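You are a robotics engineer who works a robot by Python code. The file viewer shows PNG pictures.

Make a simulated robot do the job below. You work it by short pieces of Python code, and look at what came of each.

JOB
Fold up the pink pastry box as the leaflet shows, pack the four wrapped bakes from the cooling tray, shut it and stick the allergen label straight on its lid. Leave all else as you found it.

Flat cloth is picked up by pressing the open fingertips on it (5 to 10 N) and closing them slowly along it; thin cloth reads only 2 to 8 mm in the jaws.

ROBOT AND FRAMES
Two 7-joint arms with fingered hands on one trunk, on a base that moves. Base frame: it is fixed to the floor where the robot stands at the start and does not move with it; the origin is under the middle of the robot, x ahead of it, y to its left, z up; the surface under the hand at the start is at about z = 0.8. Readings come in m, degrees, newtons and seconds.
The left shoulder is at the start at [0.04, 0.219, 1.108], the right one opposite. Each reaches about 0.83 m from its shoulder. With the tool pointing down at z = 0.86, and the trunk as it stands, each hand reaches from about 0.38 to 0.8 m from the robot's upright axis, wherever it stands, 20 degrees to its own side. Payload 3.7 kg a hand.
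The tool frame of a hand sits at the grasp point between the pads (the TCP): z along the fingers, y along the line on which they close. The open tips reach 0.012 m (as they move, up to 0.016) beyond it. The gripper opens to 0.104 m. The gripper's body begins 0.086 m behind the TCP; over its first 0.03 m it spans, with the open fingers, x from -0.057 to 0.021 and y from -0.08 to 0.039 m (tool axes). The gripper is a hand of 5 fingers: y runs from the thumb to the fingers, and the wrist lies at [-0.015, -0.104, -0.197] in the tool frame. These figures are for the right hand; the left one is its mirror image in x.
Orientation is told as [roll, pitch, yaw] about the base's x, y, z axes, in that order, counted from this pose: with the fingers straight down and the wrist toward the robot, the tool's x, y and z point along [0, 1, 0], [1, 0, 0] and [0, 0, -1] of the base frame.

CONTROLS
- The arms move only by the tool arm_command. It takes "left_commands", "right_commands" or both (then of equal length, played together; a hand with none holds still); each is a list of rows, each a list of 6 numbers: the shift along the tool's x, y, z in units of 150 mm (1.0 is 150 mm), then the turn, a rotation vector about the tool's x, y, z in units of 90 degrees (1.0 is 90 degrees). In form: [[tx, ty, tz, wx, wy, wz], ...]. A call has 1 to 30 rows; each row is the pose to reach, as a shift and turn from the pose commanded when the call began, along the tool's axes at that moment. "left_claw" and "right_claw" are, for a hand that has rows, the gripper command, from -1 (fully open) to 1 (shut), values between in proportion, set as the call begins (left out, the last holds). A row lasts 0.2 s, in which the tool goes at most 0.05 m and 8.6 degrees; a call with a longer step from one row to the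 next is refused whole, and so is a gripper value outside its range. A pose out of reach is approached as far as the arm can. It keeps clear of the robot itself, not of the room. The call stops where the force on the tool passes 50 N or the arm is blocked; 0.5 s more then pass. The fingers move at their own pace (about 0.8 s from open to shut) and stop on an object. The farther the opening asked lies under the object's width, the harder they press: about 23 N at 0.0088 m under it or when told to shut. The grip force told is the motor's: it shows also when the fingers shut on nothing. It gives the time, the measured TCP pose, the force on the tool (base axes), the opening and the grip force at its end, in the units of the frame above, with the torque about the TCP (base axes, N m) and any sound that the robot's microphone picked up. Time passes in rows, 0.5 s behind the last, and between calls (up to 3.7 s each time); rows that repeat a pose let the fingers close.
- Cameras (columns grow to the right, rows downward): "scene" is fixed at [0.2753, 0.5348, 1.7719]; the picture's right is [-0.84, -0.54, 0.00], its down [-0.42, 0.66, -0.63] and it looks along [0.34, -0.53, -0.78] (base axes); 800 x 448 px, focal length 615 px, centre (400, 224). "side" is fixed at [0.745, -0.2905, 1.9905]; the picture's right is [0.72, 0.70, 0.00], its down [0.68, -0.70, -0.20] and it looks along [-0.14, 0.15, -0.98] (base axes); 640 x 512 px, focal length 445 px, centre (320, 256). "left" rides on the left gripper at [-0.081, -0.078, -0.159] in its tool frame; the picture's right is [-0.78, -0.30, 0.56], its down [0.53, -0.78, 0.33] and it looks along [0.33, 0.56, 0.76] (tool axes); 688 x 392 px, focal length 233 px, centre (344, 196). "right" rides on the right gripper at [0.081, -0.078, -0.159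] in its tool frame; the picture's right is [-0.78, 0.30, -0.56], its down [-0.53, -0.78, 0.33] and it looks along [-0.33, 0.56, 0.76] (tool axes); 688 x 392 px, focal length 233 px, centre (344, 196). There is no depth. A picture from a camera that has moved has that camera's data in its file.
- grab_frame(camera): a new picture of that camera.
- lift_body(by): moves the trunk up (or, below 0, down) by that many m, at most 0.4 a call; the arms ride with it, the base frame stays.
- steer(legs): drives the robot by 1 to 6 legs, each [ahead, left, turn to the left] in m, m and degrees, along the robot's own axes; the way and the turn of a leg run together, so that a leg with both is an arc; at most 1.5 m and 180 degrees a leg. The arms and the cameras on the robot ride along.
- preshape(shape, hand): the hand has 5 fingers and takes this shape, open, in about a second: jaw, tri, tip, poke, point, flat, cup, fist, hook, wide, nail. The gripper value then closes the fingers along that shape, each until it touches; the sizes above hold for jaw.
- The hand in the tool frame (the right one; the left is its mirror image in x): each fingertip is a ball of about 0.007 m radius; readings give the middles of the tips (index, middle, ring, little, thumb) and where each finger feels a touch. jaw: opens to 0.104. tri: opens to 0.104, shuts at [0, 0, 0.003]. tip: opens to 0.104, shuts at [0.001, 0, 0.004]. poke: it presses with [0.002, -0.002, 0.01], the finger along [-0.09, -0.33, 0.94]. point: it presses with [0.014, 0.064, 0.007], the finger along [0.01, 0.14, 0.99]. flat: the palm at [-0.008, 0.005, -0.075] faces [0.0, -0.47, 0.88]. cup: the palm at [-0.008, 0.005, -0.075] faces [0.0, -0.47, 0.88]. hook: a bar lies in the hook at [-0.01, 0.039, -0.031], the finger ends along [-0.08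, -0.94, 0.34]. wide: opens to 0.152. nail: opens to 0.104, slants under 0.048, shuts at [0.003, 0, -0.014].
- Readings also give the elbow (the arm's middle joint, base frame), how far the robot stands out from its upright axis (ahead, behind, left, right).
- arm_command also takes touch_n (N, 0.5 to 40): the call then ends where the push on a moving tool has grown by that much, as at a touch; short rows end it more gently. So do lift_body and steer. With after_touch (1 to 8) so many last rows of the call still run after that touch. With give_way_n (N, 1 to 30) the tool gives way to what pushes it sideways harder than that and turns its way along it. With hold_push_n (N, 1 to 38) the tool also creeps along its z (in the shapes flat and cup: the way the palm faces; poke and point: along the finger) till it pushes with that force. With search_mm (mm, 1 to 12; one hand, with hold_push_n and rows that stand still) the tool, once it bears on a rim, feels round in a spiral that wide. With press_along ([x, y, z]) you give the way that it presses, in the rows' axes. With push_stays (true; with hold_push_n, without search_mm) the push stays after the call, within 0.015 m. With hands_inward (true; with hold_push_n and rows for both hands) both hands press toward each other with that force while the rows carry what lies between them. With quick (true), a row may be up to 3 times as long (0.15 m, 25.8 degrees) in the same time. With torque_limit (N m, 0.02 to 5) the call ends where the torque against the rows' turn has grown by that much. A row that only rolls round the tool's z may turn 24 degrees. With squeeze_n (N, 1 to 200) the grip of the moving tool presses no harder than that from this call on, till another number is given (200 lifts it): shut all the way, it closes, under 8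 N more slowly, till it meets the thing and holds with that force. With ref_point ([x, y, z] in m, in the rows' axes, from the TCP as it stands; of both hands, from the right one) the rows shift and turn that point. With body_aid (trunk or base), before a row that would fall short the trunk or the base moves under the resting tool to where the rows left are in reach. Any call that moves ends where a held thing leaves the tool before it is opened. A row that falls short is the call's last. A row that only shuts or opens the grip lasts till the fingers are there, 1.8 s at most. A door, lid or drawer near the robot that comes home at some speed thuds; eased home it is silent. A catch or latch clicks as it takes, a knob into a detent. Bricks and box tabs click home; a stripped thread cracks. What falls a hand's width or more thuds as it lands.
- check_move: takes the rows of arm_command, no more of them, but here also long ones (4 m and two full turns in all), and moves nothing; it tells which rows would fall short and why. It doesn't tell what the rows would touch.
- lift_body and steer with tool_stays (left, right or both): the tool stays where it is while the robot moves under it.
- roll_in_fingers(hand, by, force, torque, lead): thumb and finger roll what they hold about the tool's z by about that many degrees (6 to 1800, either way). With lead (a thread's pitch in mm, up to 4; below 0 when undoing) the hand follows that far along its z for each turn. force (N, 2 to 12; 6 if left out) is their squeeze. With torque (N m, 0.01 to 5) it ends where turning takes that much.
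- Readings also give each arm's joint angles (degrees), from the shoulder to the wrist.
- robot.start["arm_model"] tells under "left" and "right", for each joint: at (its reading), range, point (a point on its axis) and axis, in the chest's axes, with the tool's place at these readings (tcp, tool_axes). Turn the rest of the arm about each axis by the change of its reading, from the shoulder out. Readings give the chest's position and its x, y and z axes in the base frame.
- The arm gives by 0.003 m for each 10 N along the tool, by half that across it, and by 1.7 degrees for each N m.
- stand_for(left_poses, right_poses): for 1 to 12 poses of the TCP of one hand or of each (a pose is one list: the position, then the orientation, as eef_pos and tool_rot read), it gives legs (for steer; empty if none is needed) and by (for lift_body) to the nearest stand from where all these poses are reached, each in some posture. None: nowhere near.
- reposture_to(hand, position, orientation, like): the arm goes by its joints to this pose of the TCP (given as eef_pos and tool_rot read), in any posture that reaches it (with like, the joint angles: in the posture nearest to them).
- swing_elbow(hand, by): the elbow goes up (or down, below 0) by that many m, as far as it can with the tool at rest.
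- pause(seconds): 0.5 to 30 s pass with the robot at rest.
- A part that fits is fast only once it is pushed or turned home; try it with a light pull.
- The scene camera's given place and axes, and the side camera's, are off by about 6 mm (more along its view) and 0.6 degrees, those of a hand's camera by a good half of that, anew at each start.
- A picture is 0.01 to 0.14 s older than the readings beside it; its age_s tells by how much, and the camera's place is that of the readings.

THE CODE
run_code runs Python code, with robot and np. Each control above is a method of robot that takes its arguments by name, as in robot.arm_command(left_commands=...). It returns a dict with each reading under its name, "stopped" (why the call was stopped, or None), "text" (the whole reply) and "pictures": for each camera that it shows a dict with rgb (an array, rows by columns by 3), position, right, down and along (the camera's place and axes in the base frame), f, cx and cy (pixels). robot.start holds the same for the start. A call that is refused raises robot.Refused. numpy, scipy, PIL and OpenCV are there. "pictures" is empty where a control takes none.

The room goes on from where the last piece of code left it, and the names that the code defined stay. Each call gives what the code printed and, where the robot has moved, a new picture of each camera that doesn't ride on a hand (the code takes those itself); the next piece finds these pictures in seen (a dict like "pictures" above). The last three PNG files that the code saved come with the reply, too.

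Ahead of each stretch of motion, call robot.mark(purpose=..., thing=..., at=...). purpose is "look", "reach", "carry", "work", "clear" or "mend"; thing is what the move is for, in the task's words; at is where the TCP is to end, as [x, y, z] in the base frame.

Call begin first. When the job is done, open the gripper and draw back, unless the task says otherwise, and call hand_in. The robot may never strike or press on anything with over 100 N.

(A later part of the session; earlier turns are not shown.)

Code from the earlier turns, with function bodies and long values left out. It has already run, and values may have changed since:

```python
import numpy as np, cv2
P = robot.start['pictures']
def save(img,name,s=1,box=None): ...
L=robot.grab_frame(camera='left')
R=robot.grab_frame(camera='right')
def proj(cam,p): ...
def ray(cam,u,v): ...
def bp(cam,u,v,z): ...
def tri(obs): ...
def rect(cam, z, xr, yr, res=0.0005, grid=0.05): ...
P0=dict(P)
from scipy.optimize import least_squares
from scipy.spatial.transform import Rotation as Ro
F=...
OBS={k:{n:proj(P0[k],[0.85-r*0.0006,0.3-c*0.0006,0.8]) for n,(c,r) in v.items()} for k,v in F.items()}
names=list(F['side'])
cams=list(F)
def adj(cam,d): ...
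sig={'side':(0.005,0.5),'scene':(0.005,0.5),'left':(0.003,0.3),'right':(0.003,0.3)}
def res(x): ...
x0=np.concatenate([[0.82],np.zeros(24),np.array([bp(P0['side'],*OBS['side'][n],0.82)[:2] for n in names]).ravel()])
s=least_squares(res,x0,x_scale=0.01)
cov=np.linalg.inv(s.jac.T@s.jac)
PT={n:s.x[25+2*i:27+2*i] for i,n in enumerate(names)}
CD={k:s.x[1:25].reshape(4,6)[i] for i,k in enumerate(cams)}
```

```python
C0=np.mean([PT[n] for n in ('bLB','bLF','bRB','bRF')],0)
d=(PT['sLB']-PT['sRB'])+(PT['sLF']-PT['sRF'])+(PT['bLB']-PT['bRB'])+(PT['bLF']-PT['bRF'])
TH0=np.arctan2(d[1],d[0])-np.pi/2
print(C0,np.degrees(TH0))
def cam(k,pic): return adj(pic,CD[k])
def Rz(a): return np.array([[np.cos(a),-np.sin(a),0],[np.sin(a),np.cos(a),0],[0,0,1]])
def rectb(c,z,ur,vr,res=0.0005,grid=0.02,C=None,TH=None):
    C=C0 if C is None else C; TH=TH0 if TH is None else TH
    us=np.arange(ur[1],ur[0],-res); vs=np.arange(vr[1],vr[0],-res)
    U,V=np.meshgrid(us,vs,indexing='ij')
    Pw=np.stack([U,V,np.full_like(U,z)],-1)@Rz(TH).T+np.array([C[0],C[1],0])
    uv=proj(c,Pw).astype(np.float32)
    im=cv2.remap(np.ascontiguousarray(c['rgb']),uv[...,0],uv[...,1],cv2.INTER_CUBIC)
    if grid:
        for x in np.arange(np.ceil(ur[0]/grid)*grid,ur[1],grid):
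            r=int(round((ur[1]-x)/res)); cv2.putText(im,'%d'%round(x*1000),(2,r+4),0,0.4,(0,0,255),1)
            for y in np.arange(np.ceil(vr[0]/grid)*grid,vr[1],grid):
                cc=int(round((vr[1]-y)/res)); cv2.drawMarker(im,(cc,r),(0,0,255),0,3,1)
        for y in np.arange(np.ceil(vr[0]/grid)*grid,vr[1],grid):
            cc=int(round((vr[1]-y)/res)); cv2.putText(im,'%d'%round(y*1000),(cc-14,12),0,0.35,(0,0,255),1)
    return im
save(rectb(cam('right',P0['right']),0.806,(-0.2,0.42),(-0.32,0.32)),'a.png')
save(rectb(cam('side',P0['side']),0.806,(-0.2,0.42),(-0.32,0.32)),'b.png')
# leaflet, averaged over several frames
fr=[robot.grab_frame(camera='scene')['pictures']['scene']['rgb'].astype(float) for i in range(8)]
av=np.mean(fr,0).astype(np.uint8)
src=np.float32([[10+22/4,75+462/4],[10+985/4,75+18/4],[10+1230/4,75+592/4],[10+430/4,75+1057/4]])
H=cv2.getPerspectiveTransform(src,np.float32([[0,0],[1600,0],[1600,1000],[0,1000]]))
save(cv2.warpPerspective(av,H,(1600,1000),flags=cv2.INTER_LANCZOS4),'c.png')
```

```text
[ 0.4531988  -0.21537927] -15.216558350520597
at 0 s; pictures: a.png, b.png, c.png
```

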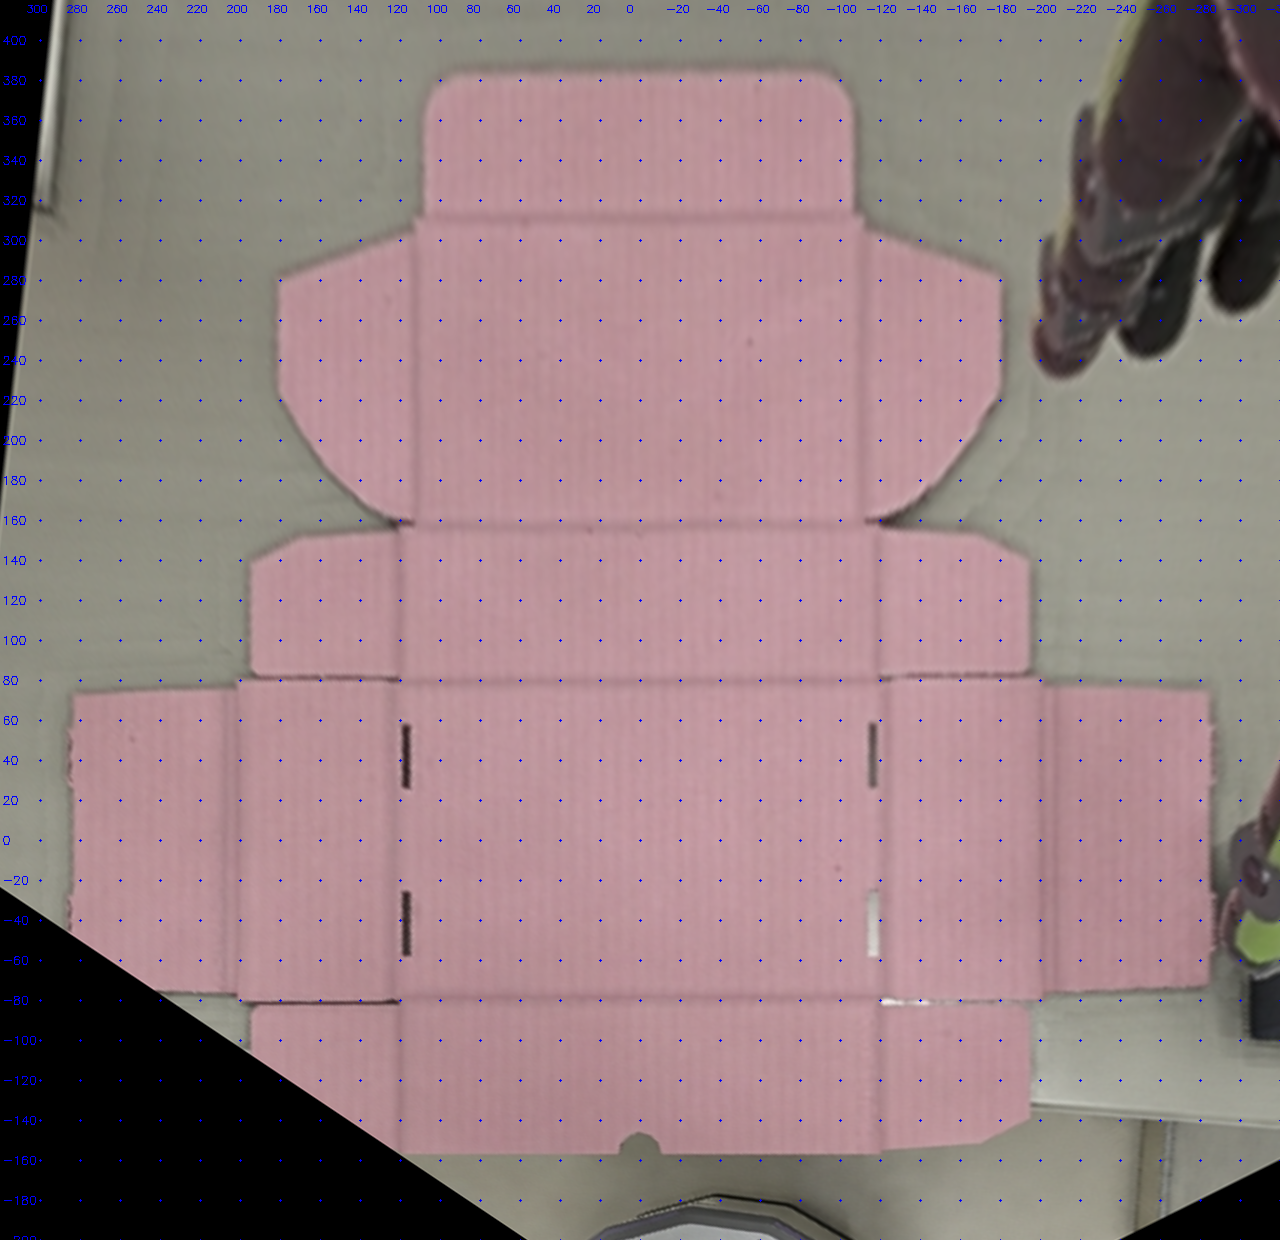

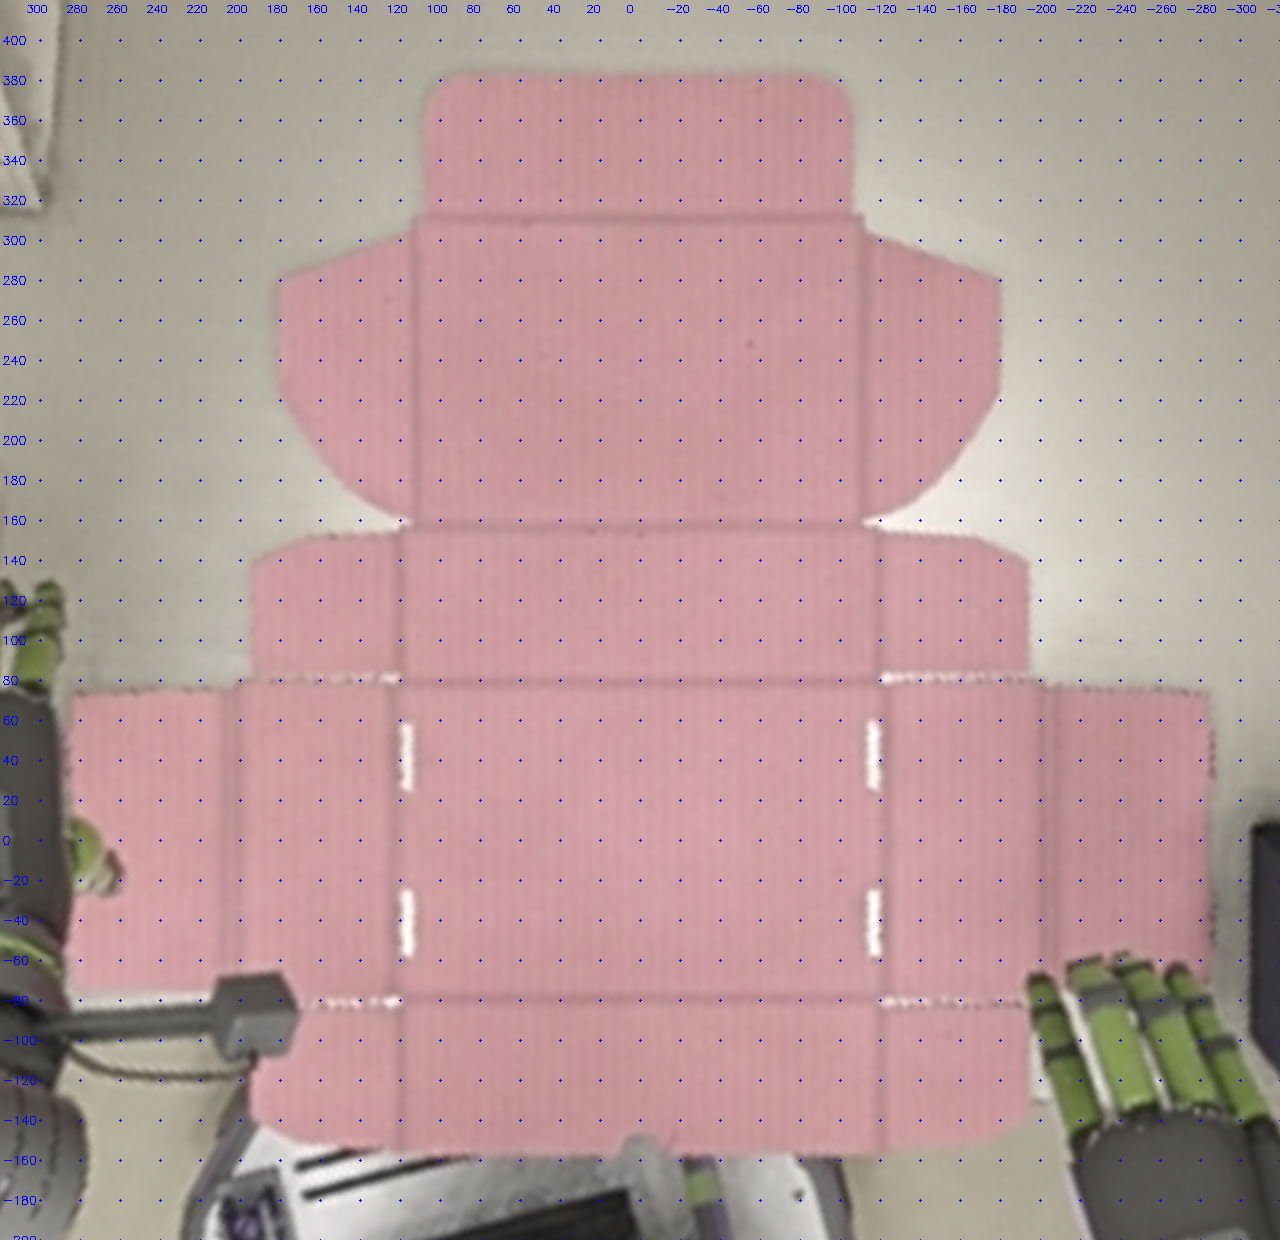

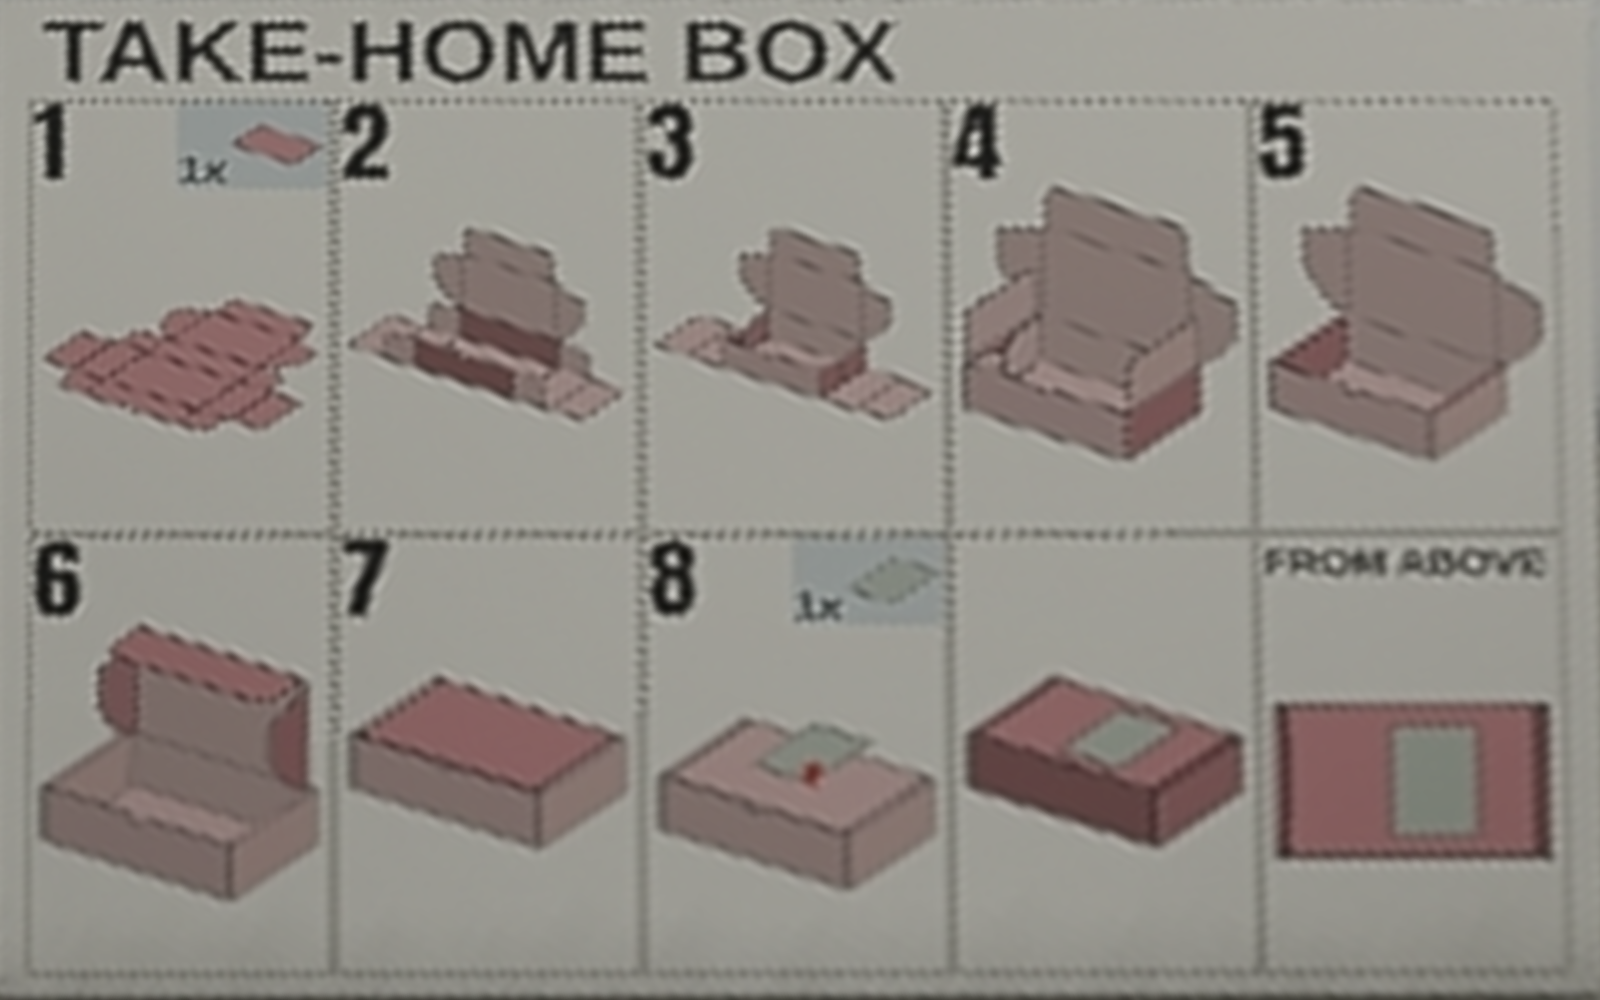

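```python
save(P0['side']['rgb'],'a.png',2.2)
save(av,'b.png',2)
save(rect(cam('side',P0['side']),0.0,(-0.8,1.2),(-1.3,1.0),0.002,0.1),'c.png')
```

```text
at 0 s; pictures: a.png, b.png, c.png
```

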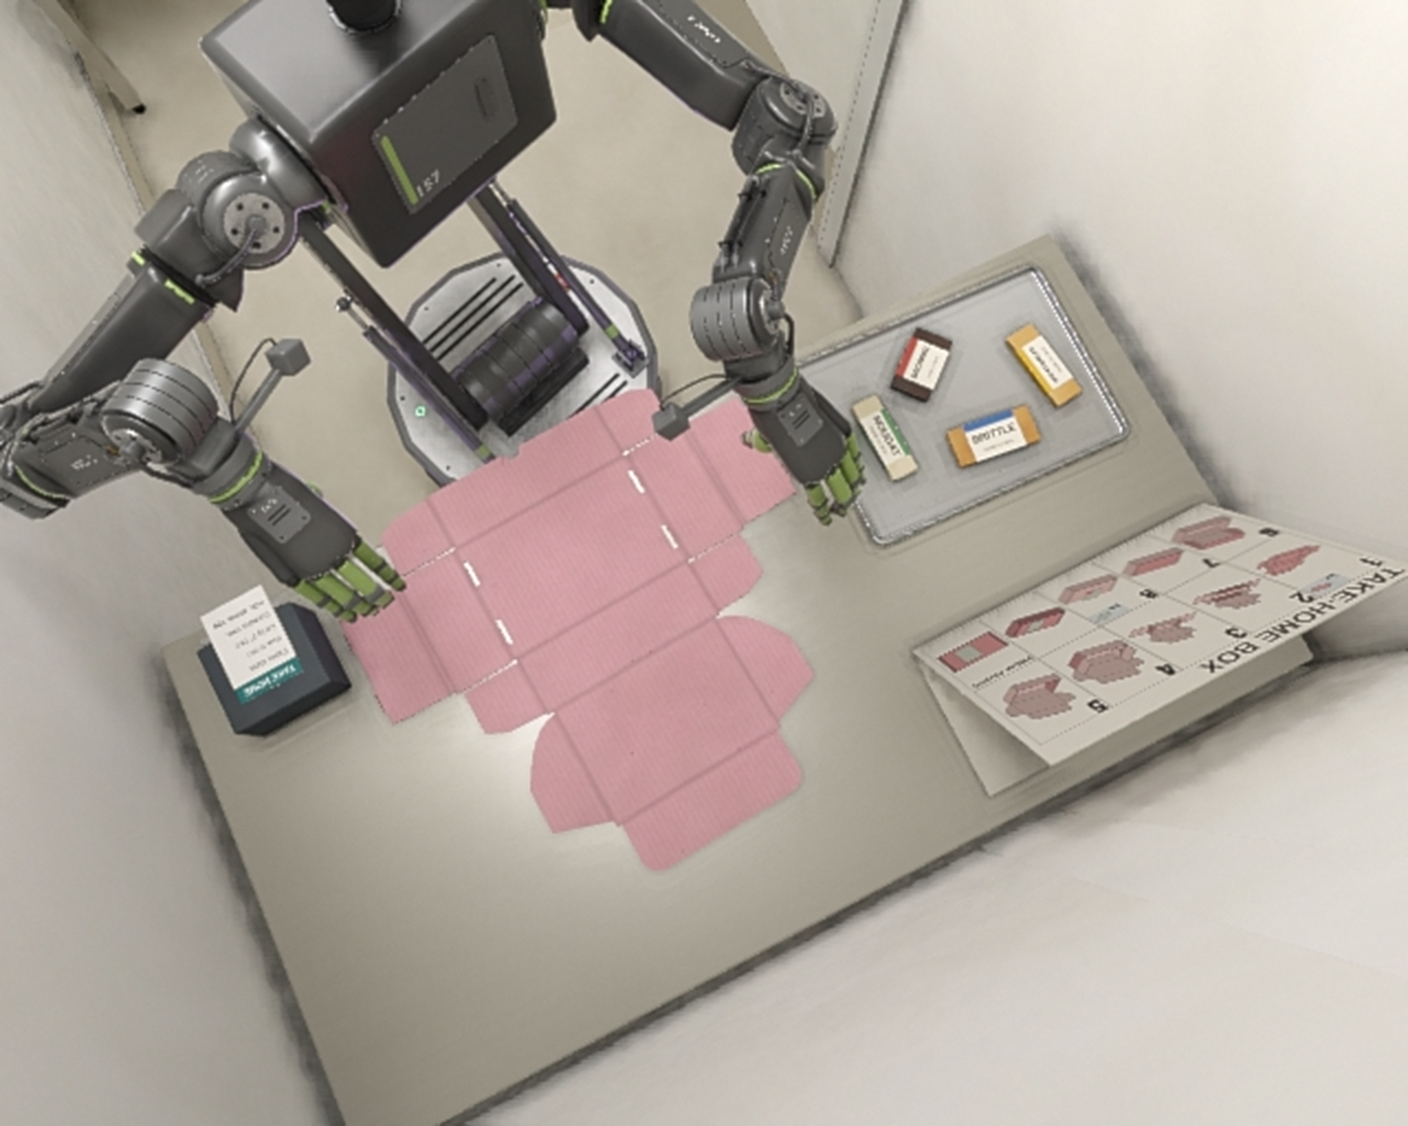

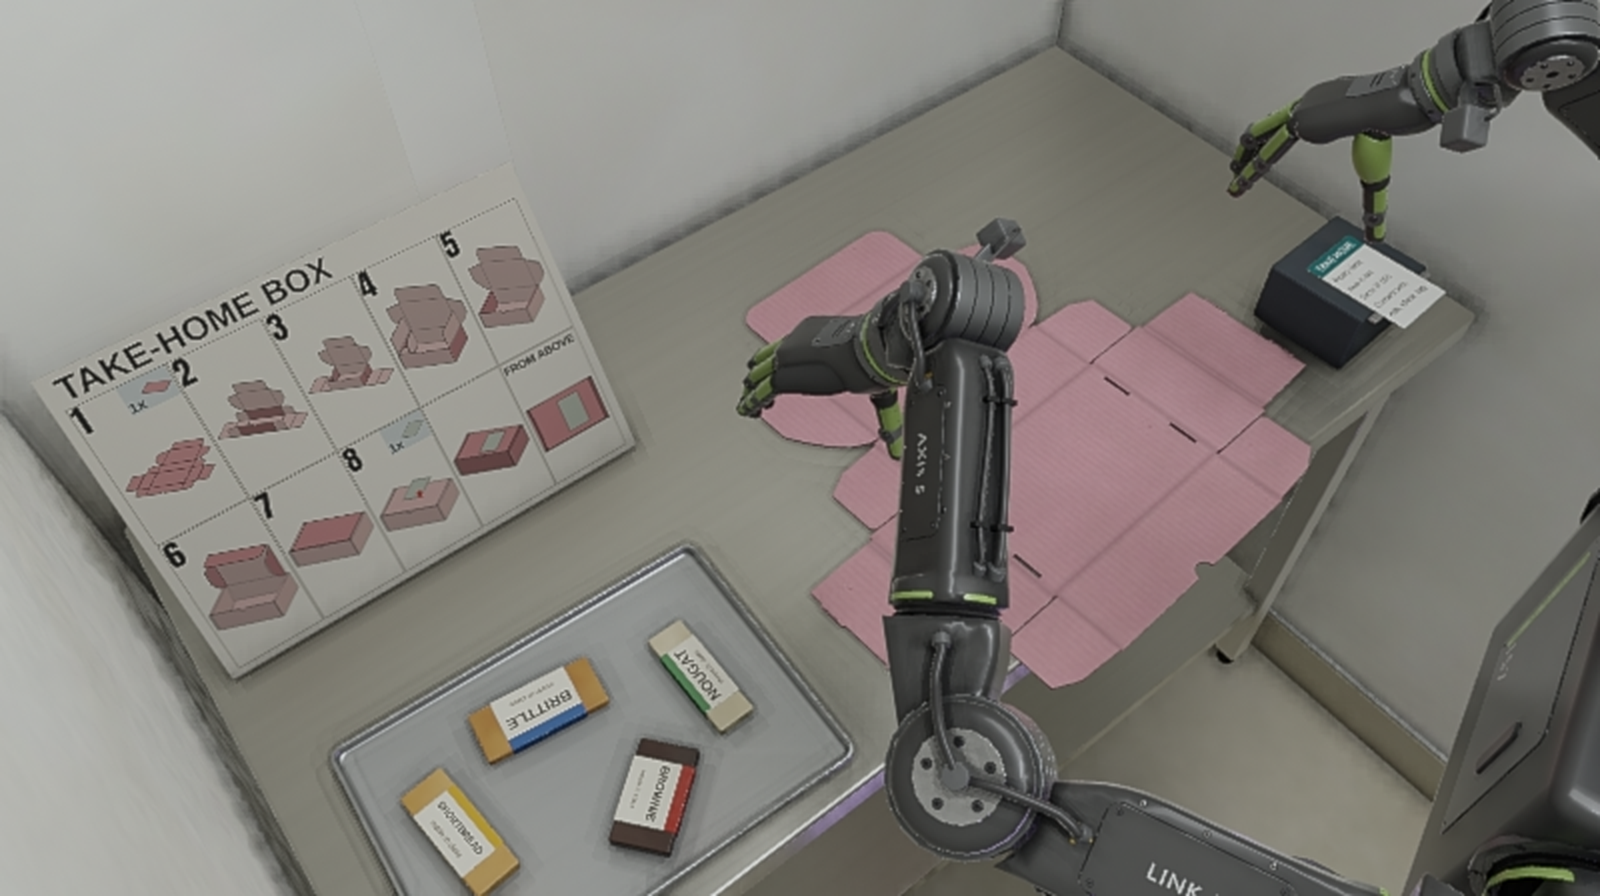

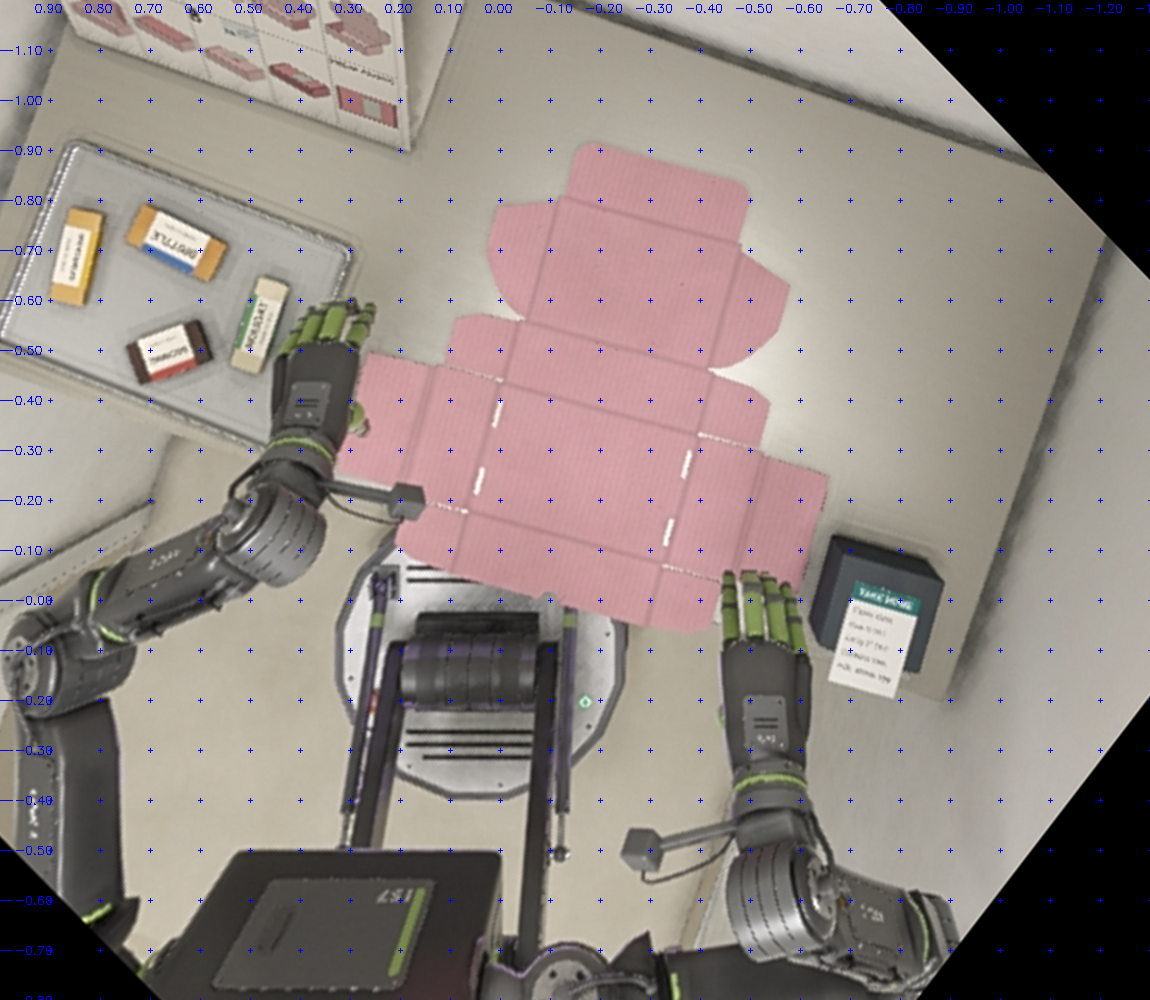

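```python
sc=cam('scene',P0['scene']); sd=cam('side',P0['side'])
a=np.radians(-19.0)
def st(p): return np.array([p[0]*np.cos(a)+p[1]*np.sin(a), -p[0]*np.sin(a)+p[1]*np.cos(a)])
for n,(u,v,z) in dict(wall1=(1252/2,641/2,0),wall2=(1430/2,800/2,0),tcornerFR=(1476/2,314/2,0.803),tcornerBR=(1057/2,46/2,0.803),edge=(700/2,893/2,0.803)).items():
    p=bp(sc,u,v,z); print(n,np.round(p,3),np.round(st(p),3))
from scipy.spatial.transform import Slerp
R0=np.array([[0,1,0],[1,0,0],[0,0,-1.]]).T
def Rrpy(r): return Ro.from_euler('xyz',r,degrees=True).as_matrix()@R0
def rpy(R): return Ro.from_matrix(R@R0.T).as_euler('xyz',degrees=True)
BOX=dict(C=np.array(C0),TH=TH0,Z=0.806)
def W(u,v,z=0):   # box frame, mm -> base, m
    return Rz(BOX['TH'])@np.array([u,v,z])/1000+np.array([*BOX['C'],BOX['Z']])
def Bx(p): return Rz(BOX['TH']).T@(np.asarray(p)-np.array([*BOX['C'],BOX['Z']]))*1000
def O(yaw=0,fwd=0,roll=0): # yaw rel. to box, fingers leaning forward, roll about the hand's forward axis (+: tips to the hand's left)
    return Rz(BOX['TH']+np.radians(yaw))@Ro.from_euler('y',-fwd,degrees=True).as_matrix()@Ro.from_euler('x',roll,degrees=True).as_matrix()@R0
S=dict(robot.start)
def upd(r):
    for k,v in r.items():
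        if k not in('pictures',): S[k]=v
    return r
def pose(h): return np.array(S[h+'_eef_pos'],float),Rrpy(S[h+'_tool_rot'])
def cmdpose(h):
    p,R=pose(h); f=np.array(S[h+'_contact_force'],float)
    if np.linalg.norm(f)>2.5:
        ft=R.T@f; p=p-R@(ft*np.array([0.00015,0.00015,0.0003]))
    return p,R
def at(pt,R,off=(0,0,0)): return (np.asarray(pt)-R@np.asarray(off,float),R)
def dense(start,wps,step=0.04,ang=8.0,blend=0):
    pts=[start]+list(wps); out=[]
    for (p0,Ra),(p1,Rb) in zip(pts[:-1],pts[1:]):
        rv=Ro.from_matrix(Ra.T@Rb).as_rotvec()
        n=max(1,int(np.ceil(max(np.linalg.norm(p1-p0)/step,np.degrees(np.linalg.norm(rv))/ang)-1e-6)))
        for i in range(1,n+1): out.append((p0+(p1-p0)*i/n,Ra@Ro.from_rotvec(rv*i/n).as_matrix()))
    return out
def torows(start,ps):
    p0,Ra=start
    return [[*map(float,Ra.T@(p-p0)/0.15),*map(float,Ro.from_matrix(Ra.T@R).as_rotvec()/(np.pi/2))] for p,R in ps]
def stretch(start,ps,n):
    if len(ps)==n: return ps
    al=[start]+ps; out=[]
    for i in range(1,n+1):
        t=i*len(ps)/n; k=min(int(t),len(ps)-1); f=t-k
        (p0,Ra),(p1,Rb)=al[k],al[k+1]
        out.append((p0+(p1-p0)*f,Ra@Ro.from_rotvec(Ro.from_matrix(Ra.T@Rb).as_rotvec()*f).as_matrix()))
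    return out
def show(hs=('left','right')):
    for h in hs:
        p,R=pose(h); tips=np.array(S[h+'_fingertips'])
        Rb=Rz(BOX['TH']).T
        print(h,'box',np.round(Bx(p),1),'rot',S[h+'_tool_rot'],'F(box)',np.round(Rb@S[h+'_contact_force'],1),'gap',S[h+'_finger_gap'],'grip',S[h+'_finger_force'],S[h+'_shape'],'elbow t,z',round(st(S[h+'_elbow'])[1],3),S[h+'_elbow'][2],'q',S[h+'_joint angles'])
        print('   index',np.round(Bx(p+R@tips[0]),1),'middle',np.round(Bx(p+R@tips[1]),1),'thumb',np.round(Bx(p+R@tips[4]),1))
    print('   t',S['clock'],'stopped',S['stopped'],[l for l in S['text'].split('\n') if any(w in l.lower() for w in('sound','touch','short','click','heard'))])
def go(left=None,right=None,step=0.04,ang=8.0,check=False,quiet=False,**kw):
    pl={h:dense(cmdpose(h),w,step,ang) for h,w in(('left',left),('right',right)) if w is not None}
    n=max(len(v) for v in pl.values())
    pl={h:stretch(cmdpose(h),v,n) for h,v in pl.items()}
    if check:
        if n>30: pl={h:stretch(cmdpose(h),v,30) for h,v in pl.items()}
        r=robot.check_move(**{h+'_commands':torows(cmdpose(h),v) for h,v in pl.items()}); print(n,'rows:',r['text']); return r
    k=int(np.ceil(n/30)); m=int(np.ceil(n/k))
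    for i in range(0,n,m):
        r=upd(robot.arm_command(**{h+'_commands':torows(cmdpose(h),v[i:i+m]) for h,v in pl.items()},**kw))
        if r['stopped']: break
    if not quiet: show(list(pl))
    return r
AM=robot.start['arm_model']
def fk(h,q,chest=None):
    m=AM[h]; R=np.eye(3); t=np.zeros(3); js=[]
    for i in range(7):
        ax=np.array(m['axis'][i]); ax/=np.linalg.norm(ax); p=np.array(m['point'][i]); js.append(R@p+t)
        Ri=Ro.from_rotvec(ax*np.radians(q[i]-m['at'][i])).as_matrix()
        t=t+R@(p-Ri@p); R=R@Ri
    cp,ca=(np.array(S['chest position']),np.array(S['chest axes']).T) if chest is None else chest
    return ca@(R@m['tcp']+t)+cp, ca@R@np.array(m['tool_axes']).T, np.array(js)@ca.T+cp
def ik(h,ps,q0,chest=None):
    rg=np.array(AM[h]['range']); q0=np.clip(q0,rg[:,0]+3.1,rg[:,1]-3.1)
    def f(q):
        p,R,_=fk(h,q,chest); return np.concatenate([(p-ps[0])*1000,Ro.from_matrix(R@ps[1].T).as_rotvec()*300,(q-q0)*0.02])
    s=least_squares(f,q0,bounds=(rg[:,0]+3,rg[:,1]-3)); return s.x,np.linalg.norm(s.fun[:6])
def sim(h,wps,chest=None,q=None,start=None):
    q=np.array(S[h+'_joint angles']) if q is None else q; start=pose(h) if start is None else start
    for w in wps:
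        for ps in dense(start,[w],0.08,16): q,e=ik(h,ps,q,chest)
        start=w; js=fk(h,q,chest)[2]; print(h,np.round(q),'err %.1f'%e,'elbow',np.round(js[3],2),'t %.2f'%st(js[3])[1])
    return q
show()
pinR=(W(5,-30,60),O(70))
go(right=[pinR,(W(5,-30,10),O(70))],check=True); sim('right',[pinR])
fl=[(W(-170,60,40),O(-40,20)),(W(-160,50,0),O(-40,20)),(W(-70,50,70),O(-40,10)),(W(-30,50,55),O(-40,10))]
go(left=fl,check=True); sim('left',fl)
```

```text
wall1 [ 0.213 -0.678  0.   ] [ 0.422 -0.571]
wall2 [-0.102 -0.56   0.   ] [ 0.086 -0.563]
tcornerFR [ 0.176 -0.641  0.803] [ 0.375 -0.549]
tcornerBR [ 0.774 -0.858  0.803] [ 1.011 -0.559]
edge [0.525 0.314 0.803] [0.395 0.468]
left box [ 90.2 240.9 193.5] rot [0.2, 0.1, 0.0] F(box) [-0.1  0.2  0.3] gap 0.1036 grip 0.1 jaw elbow t,z 0.344 1.0832 q [83.3, 6.6, -61.1, 73.7, 42.3, -94.4, 53.7]
   index [147.6 250.2 189.8] middle [144.2 267.2 189.5] thumb [ 33.3 225.  191.2]
right box [ -47.4 -176.3  259.5] rot [0.1, 0.1, 0.0] F(box) [ 0.1 -0.2  0.5] gap 0.1036 grip 0.2 jaw elbow t,z -0.479 1.084 q [32.1, 81.7, 9.2, 125.8, 85.7, -98.2, 34.5]
   index [   6.6 -154.6  256.8] middle [  11.6 -172.1  255.2] thumb [-104.2 -190.8  257.8]
   t 0.0 stopped None []
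9 rows: every row is in reach
right fingertips at the last pose, as now bent (base frame): [[0.478, -0.194, 0.815], [0.493, -0.203, 0.814], [0.506, -0.213, 0.818], [0.518, -0.223, 0.837], [0.416, -0.293, 0.816]]
right [ 32.  51. -20. 110.  77. -82. -22.] err 0.0 elbow [ 0.16 -0.46  0.94] t -0.38
16 rows: every row is in reach
left fingertips at the last pose, as now bent (base frame): [[0.466, -0.21, 0.869], [0.48, -0.201, 0.869], [0.495, -0.192, 0.873], [0.503, -0.178, 0.891], [0.405, -0.112, 0.85]]
left [ 52.  20. -85. 132.  14. -69.  52.] err 0.0 elbow [0.28 0.31 0.92] t 0.38
left [ 49.  20. -87. 126.   9. -63.  52.] err 0.0 elbow [0.27 0.31 0.91] t 0.38
left [ 66.  11. -77. 109.  41. -67.  40.] err 0.0 elbow [0.33 0.26 0.99] t 0.35
left [ 67.   9. -77.  99.  43. -61.  34.] err 0.0 elbow [0.33 0.25 0.99] t 0.34
at 0 s; pictures: scene, side
```

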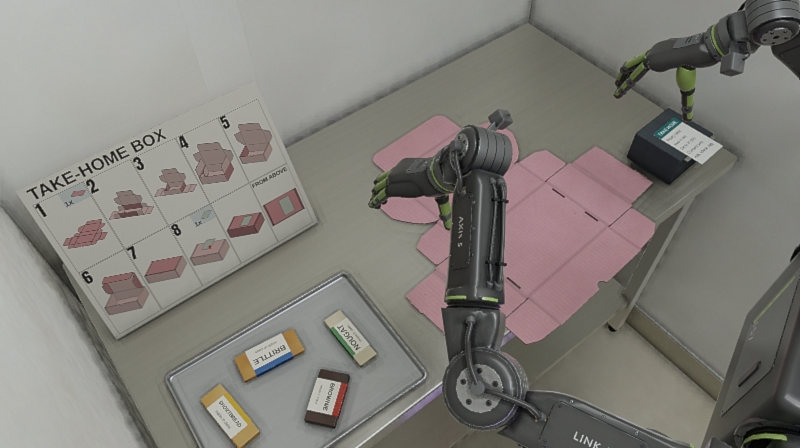

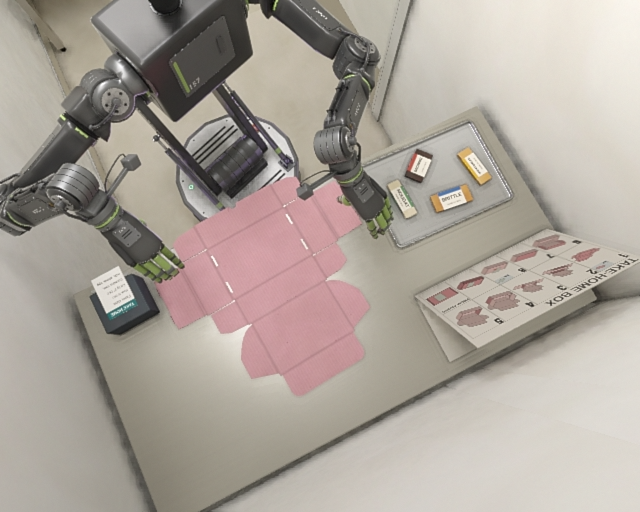

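```python
def mark(p,t,pt): robot.mark(purpose=p,thing=t,at=[round(float(x),4) for x in pt])
def grab(k): return cam(k,robot.grab_frame(camera=k)['pictures'][k])
mark('reach','pink pastry box front wall',W(-185,95,30))
upd(robot.preshape(shape='nail',hand='left'))
print(S['left_fingertips'])
r=go(left=[(W(-120,140,110),O(-25,12)),(W(-185,95,45),O(-35,15))],right=[(W(0,-80,130),O(55)),(W(20,-50,22),O(70))],left_claw=0.35,right_claw=-0.35)
print(r['text'])
cl=grab('left'); save(cl['rgb'],'a.png',2); cr=grab('right'); save(cr['rgb'],'b.png',2)
```

```text
[[-0.0012, 0.0586, 0.0036], [0.0082, -0.0034, -0.0428], [0.0253, -0.006, -0.0516], [0.0371, -0.0094, -0.0559], [-0.0004, -0.0591, 0.0024]]
left box [-184.5   93.6   45. ] rot [0.2, -15.2, -50.4] F(box) [0.7 0.4 0.6] gap 0.0334 grip 0.0 nail elbow t,z 0.394 0.924 q [51.8, 22.6, -81.5, 137.7, 17.4, -78.6, 53.1]
   index [-170.5   81.    64.8] middle [-193.7  110.3   89.3] thumb [-207.2  108.1   52.8]
right box [ 17.9 -50.6  21.7] rot [0.0, 0.1, 54.8] F(box) [-0.  -0.3  0.3] gap 0.0709 grip 0.1 jaw elbow t,z -0.392 0.9405 q [27.8, 52.6, -20.4, 104.8, 77.7, -76.4, -28.4]
   index [27. -8. 17.] middle [ 42.1 -15.7  18.2] thumb [  3.2 -90.8  18.5]
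   t 4.0 stopped None []
clock: 4.0
left_eef_pos: [0.2997, -0.0766, 0.851]
left_tool_rot: [0.2, -15.2, -50.4]
left_contact_force: [0.8, 0.2, 0.6]
left_wrist_torque: [0.0, 0.03, 0.0]
left_finger_gap: 0.0334
left_finger_force: 0.0
left_shape: nail
left_fingertips: [[-0.0022, 0.0233, -0.0142], [0.0085, -0.0049, -0.0472], [0.0248, -0.0072, -0.0558], [0.0356, -0.0073, -0.0617], [-0.0012, -0.0239, -0.0146]]
left_joint angles: [51.8, 22.6, -81.5, 137.7, 17.4, -78.6, 53.1]
left_elbow: [0.2813, 0.3198, 0.924]
right_eef_pos: [0.4572, -0.2689, 0.8277]
right_tool_rot: [0.0, 0.1, 54.8]
right_contact_force: [-0.1, -0.3, 0.3]
right_wrist_torque: [-0.03, 0.03, 0.04]
right_finger_gap: 0.0709
right_finger_force: 0.1
right_shape: jaw
right_fingertips: [[0.006, 0.0432, 0.0046], [-0.0108, 0.0411, 0.0034], [-0.0274, 0.0431, -0.0004], [-0.0423, 0.0435, -0.0134], [0.0001, -0.0428, 0.0033]]
right_joint angles: [27.8, 52.6, -20.4, 104.8, 77.7, -76.4, -28.4]
right_elbow: [0.1497, -0.4661, 0.9405]
left joints allow a turn about the tool's z of: [250.0, -40.0]
right joints allow a turn about the tool's z of: [100.0, -160.0]
trunk travel left (down, up): [-0.345, 0.127]
robot x, y, heading: [-0.0014, 0.0033, 0.1]
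stands out: [0.528, 0.377, 0.389, 0.546]
chest position: [0.0011, -0.0019, 1.1081]
chest axes: [[1.0, 0.0, -0.0012], [0.0, 1.0, 0.0013], [0.0012, -0.0013, 1.0]]
at 4 s; pictures: scene, side, a.png, b.png
```

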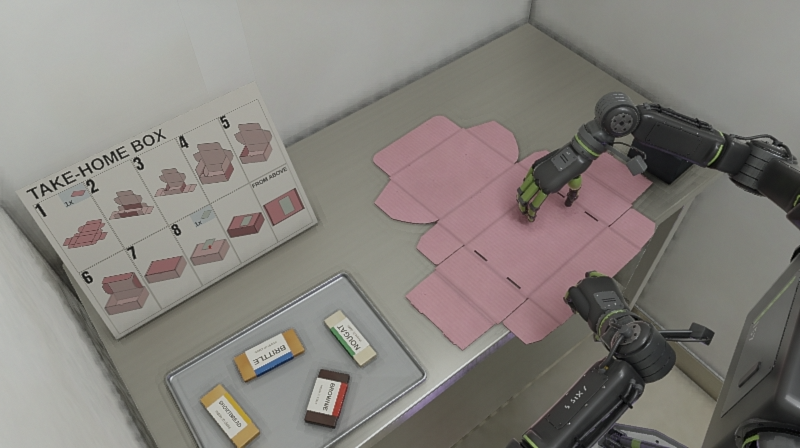

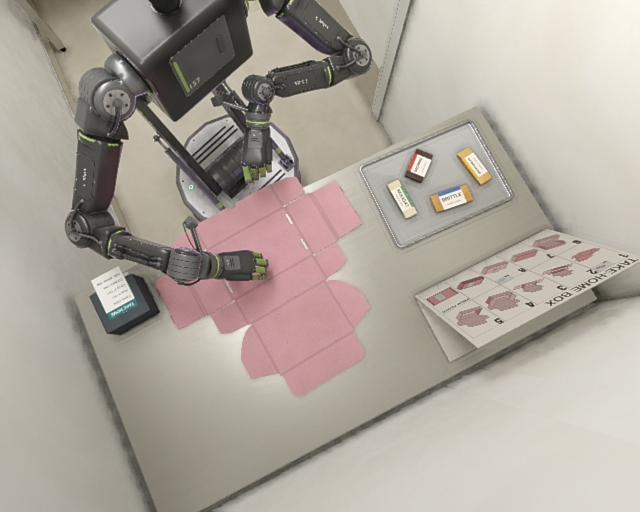

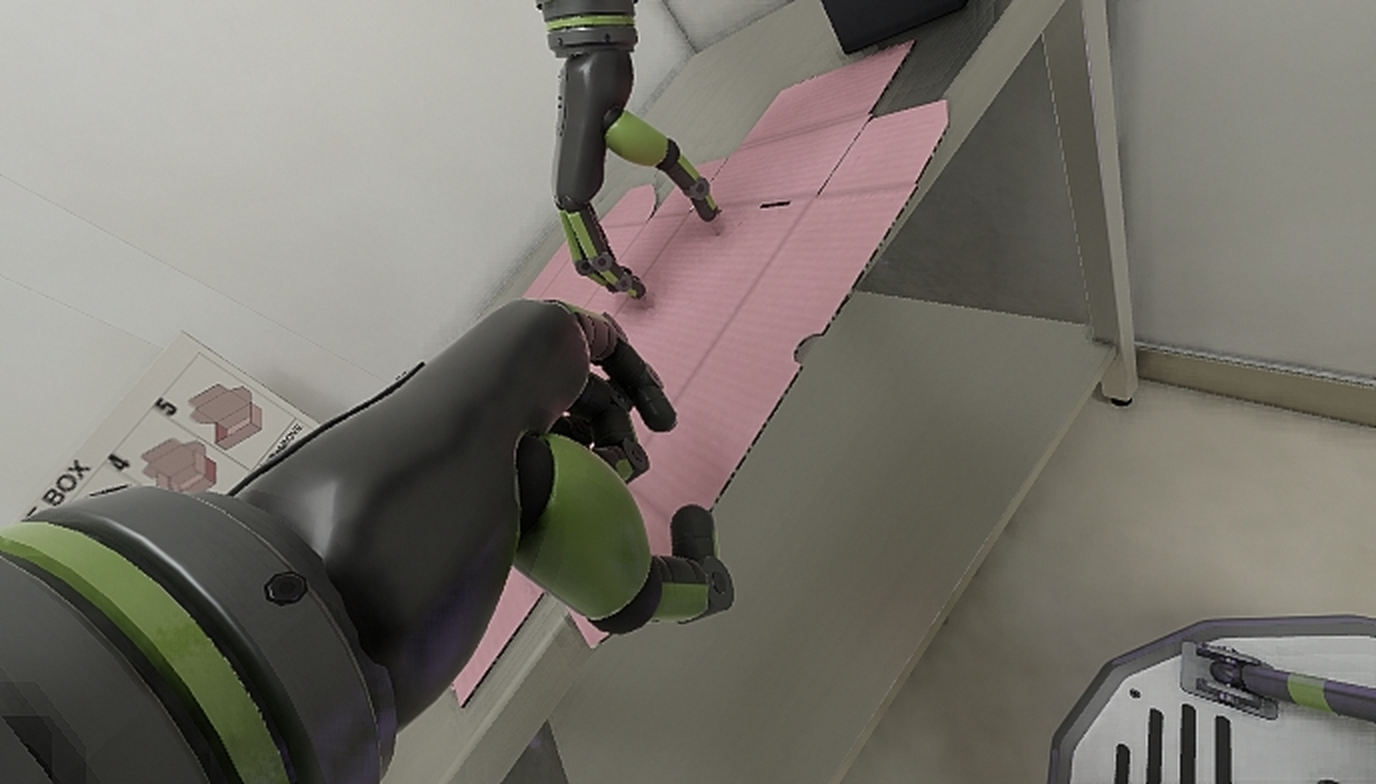

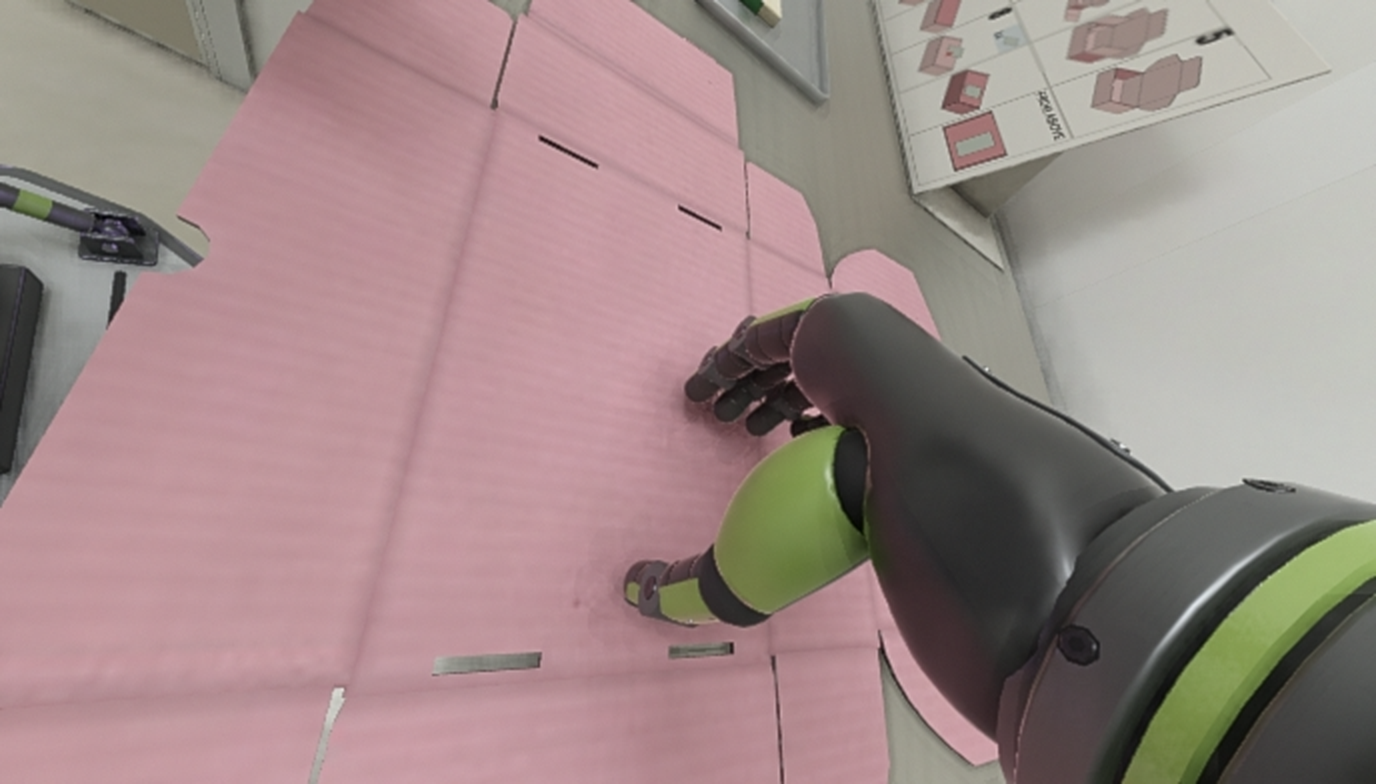

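```python
mark('work','hold down the pastry box floor',W(20,-50,10))
r=go(right=[(W(20,-50,4),O(70))],step=0.006,touch_n=3)
Z6=[[0,0,0,0,0,0]]
r=upd(robot.arm_command(right_commands=Z6*4,hold_push_n=12,push_stays=True)); show(['right']); print(r['text'])
cl=grab('left'); save(cl['rgb'],'a.png',6,(250,130,400,330))
```

```text
right box [ 20.8 -49.1   9. ] rot [0.0, 0.1, 54.8] F(box) [-0.5  0.8  0.9] gap 0.0706 grip 0.0 jaw elbow t,z -0.391 0.9398 q [26.9, 51.8, -20.9, 103.6, 76.9, -75.0, -29.6]
   index [29.  -7.7  4.2] middle [ 45.  -14.1   5.5] thumb [  6.1 -89.3   5.8]
   t 5.5 stopped stopped in row 3 (right hand): the force on the tool changed by as much as was asked; the commanded pose now lies on the row's line, as far along as the tool got ['right_touch: [-, [-0.007, 0.0423, 0.0127], -, -, -]']
right box [ 21.4 -48.    7.5] rot [-0.1, -0.5, 54.8] F(box) [-1.1 -0.4 10.8] gap 0.0687 grip 0.1 jaw elbow t,z -0.391 0.9352 q [26.6, 51.8, -20.8, 103.4, 76.9, -74.4, -30.1]
   index [29.6 -6.5  3.2] middle [ 45.7 -13.    4.5] thumb [  6.7 -88.1   3.8]
   t 6.8 stopped None ['right_touch: [-, [-0.0084, 0.0421, 0.0125], -, -, [0.0039, -0.0482, 0.0116]]']
clock: 6.8
left_eef_pos: [0.2994, -0.076, 0.8511]
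left_tool_rot: [0.2, -15.2, -50.4]
left_contact_force: [0.0, 0.3, 0.7]
left_mean force: [0.3, 0.04, -0.04]
left_wrist_torque: [-0.01, 0.05, 0.0]
left_finger_gap: 0.0334
left_finger_force: 0.1
left_shape: nail
left_fingertips: [[-0.0022, 0.0233, -0.0142], [0.0085, -0.0049, -0.0472], [0.0248, -0.0072, -0.0558], [0.0356, -0.0073, -0.0617], [-0.0012, -0.0239, -0.0146]]
left_joint angles: [51.8, 22.6, -81.6, 137.6, 17.4, -78.6, 53.1]
left_elbow: [0.2813, 0.3198, 0.924]
right_eef_pos: [0.4613, -0.2673, 0.8135]
right_tool_rot: [-0.1, -0.5, 54.8]
right_contact_force: [-1.2, -0.1, 10.8]
right_mean force: [-0.56, 0.14, 9.61]
right_still pressing with: 12
right_wrist_torque: [0.04, -0.04, 0.01]
right_finger_gap: 0.0687
right_finger_force: 0.1
right_shape: jaw
right_fingertips: [[0.0065, 0.0417, 0.0047], [-0.0108, 0.0411, 0.0034], [-0.0274, 0.0431, -0.0004], [-0.0423, 0.0435, -0.0134], [0.0001, -0.0428, 0.0033]]
right_touch: [-, [-0.0084, 0.0421, 0.0125], -, -, [0.0039, -0.0482, 0.0116]]
right_joint angles: [26.6, 51.8, -20.8, 103.4, 76.9, -74.4, -30.1]
right_elbow: [0.1495, -0.4651, 0.9352]
right joints allow a turn about the tool's z of: [100.0, -160.0]
trunk travel left (down, up): [-0.345, 0.126]
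robot x, y, heading: [-0.0014, 0.0033, 0.1]
stands out: [0.531, 0.377, 0.39, 0.542]
chest position: [0.0004, -0.0005, 1.1083]
chest axes: [[1.0, 0.0, 0.0], [0.0, 1.0, 0.0006], [0.0, -0.0006, 1.0]]
at 7 s; pictures: scene, side, a.png
```

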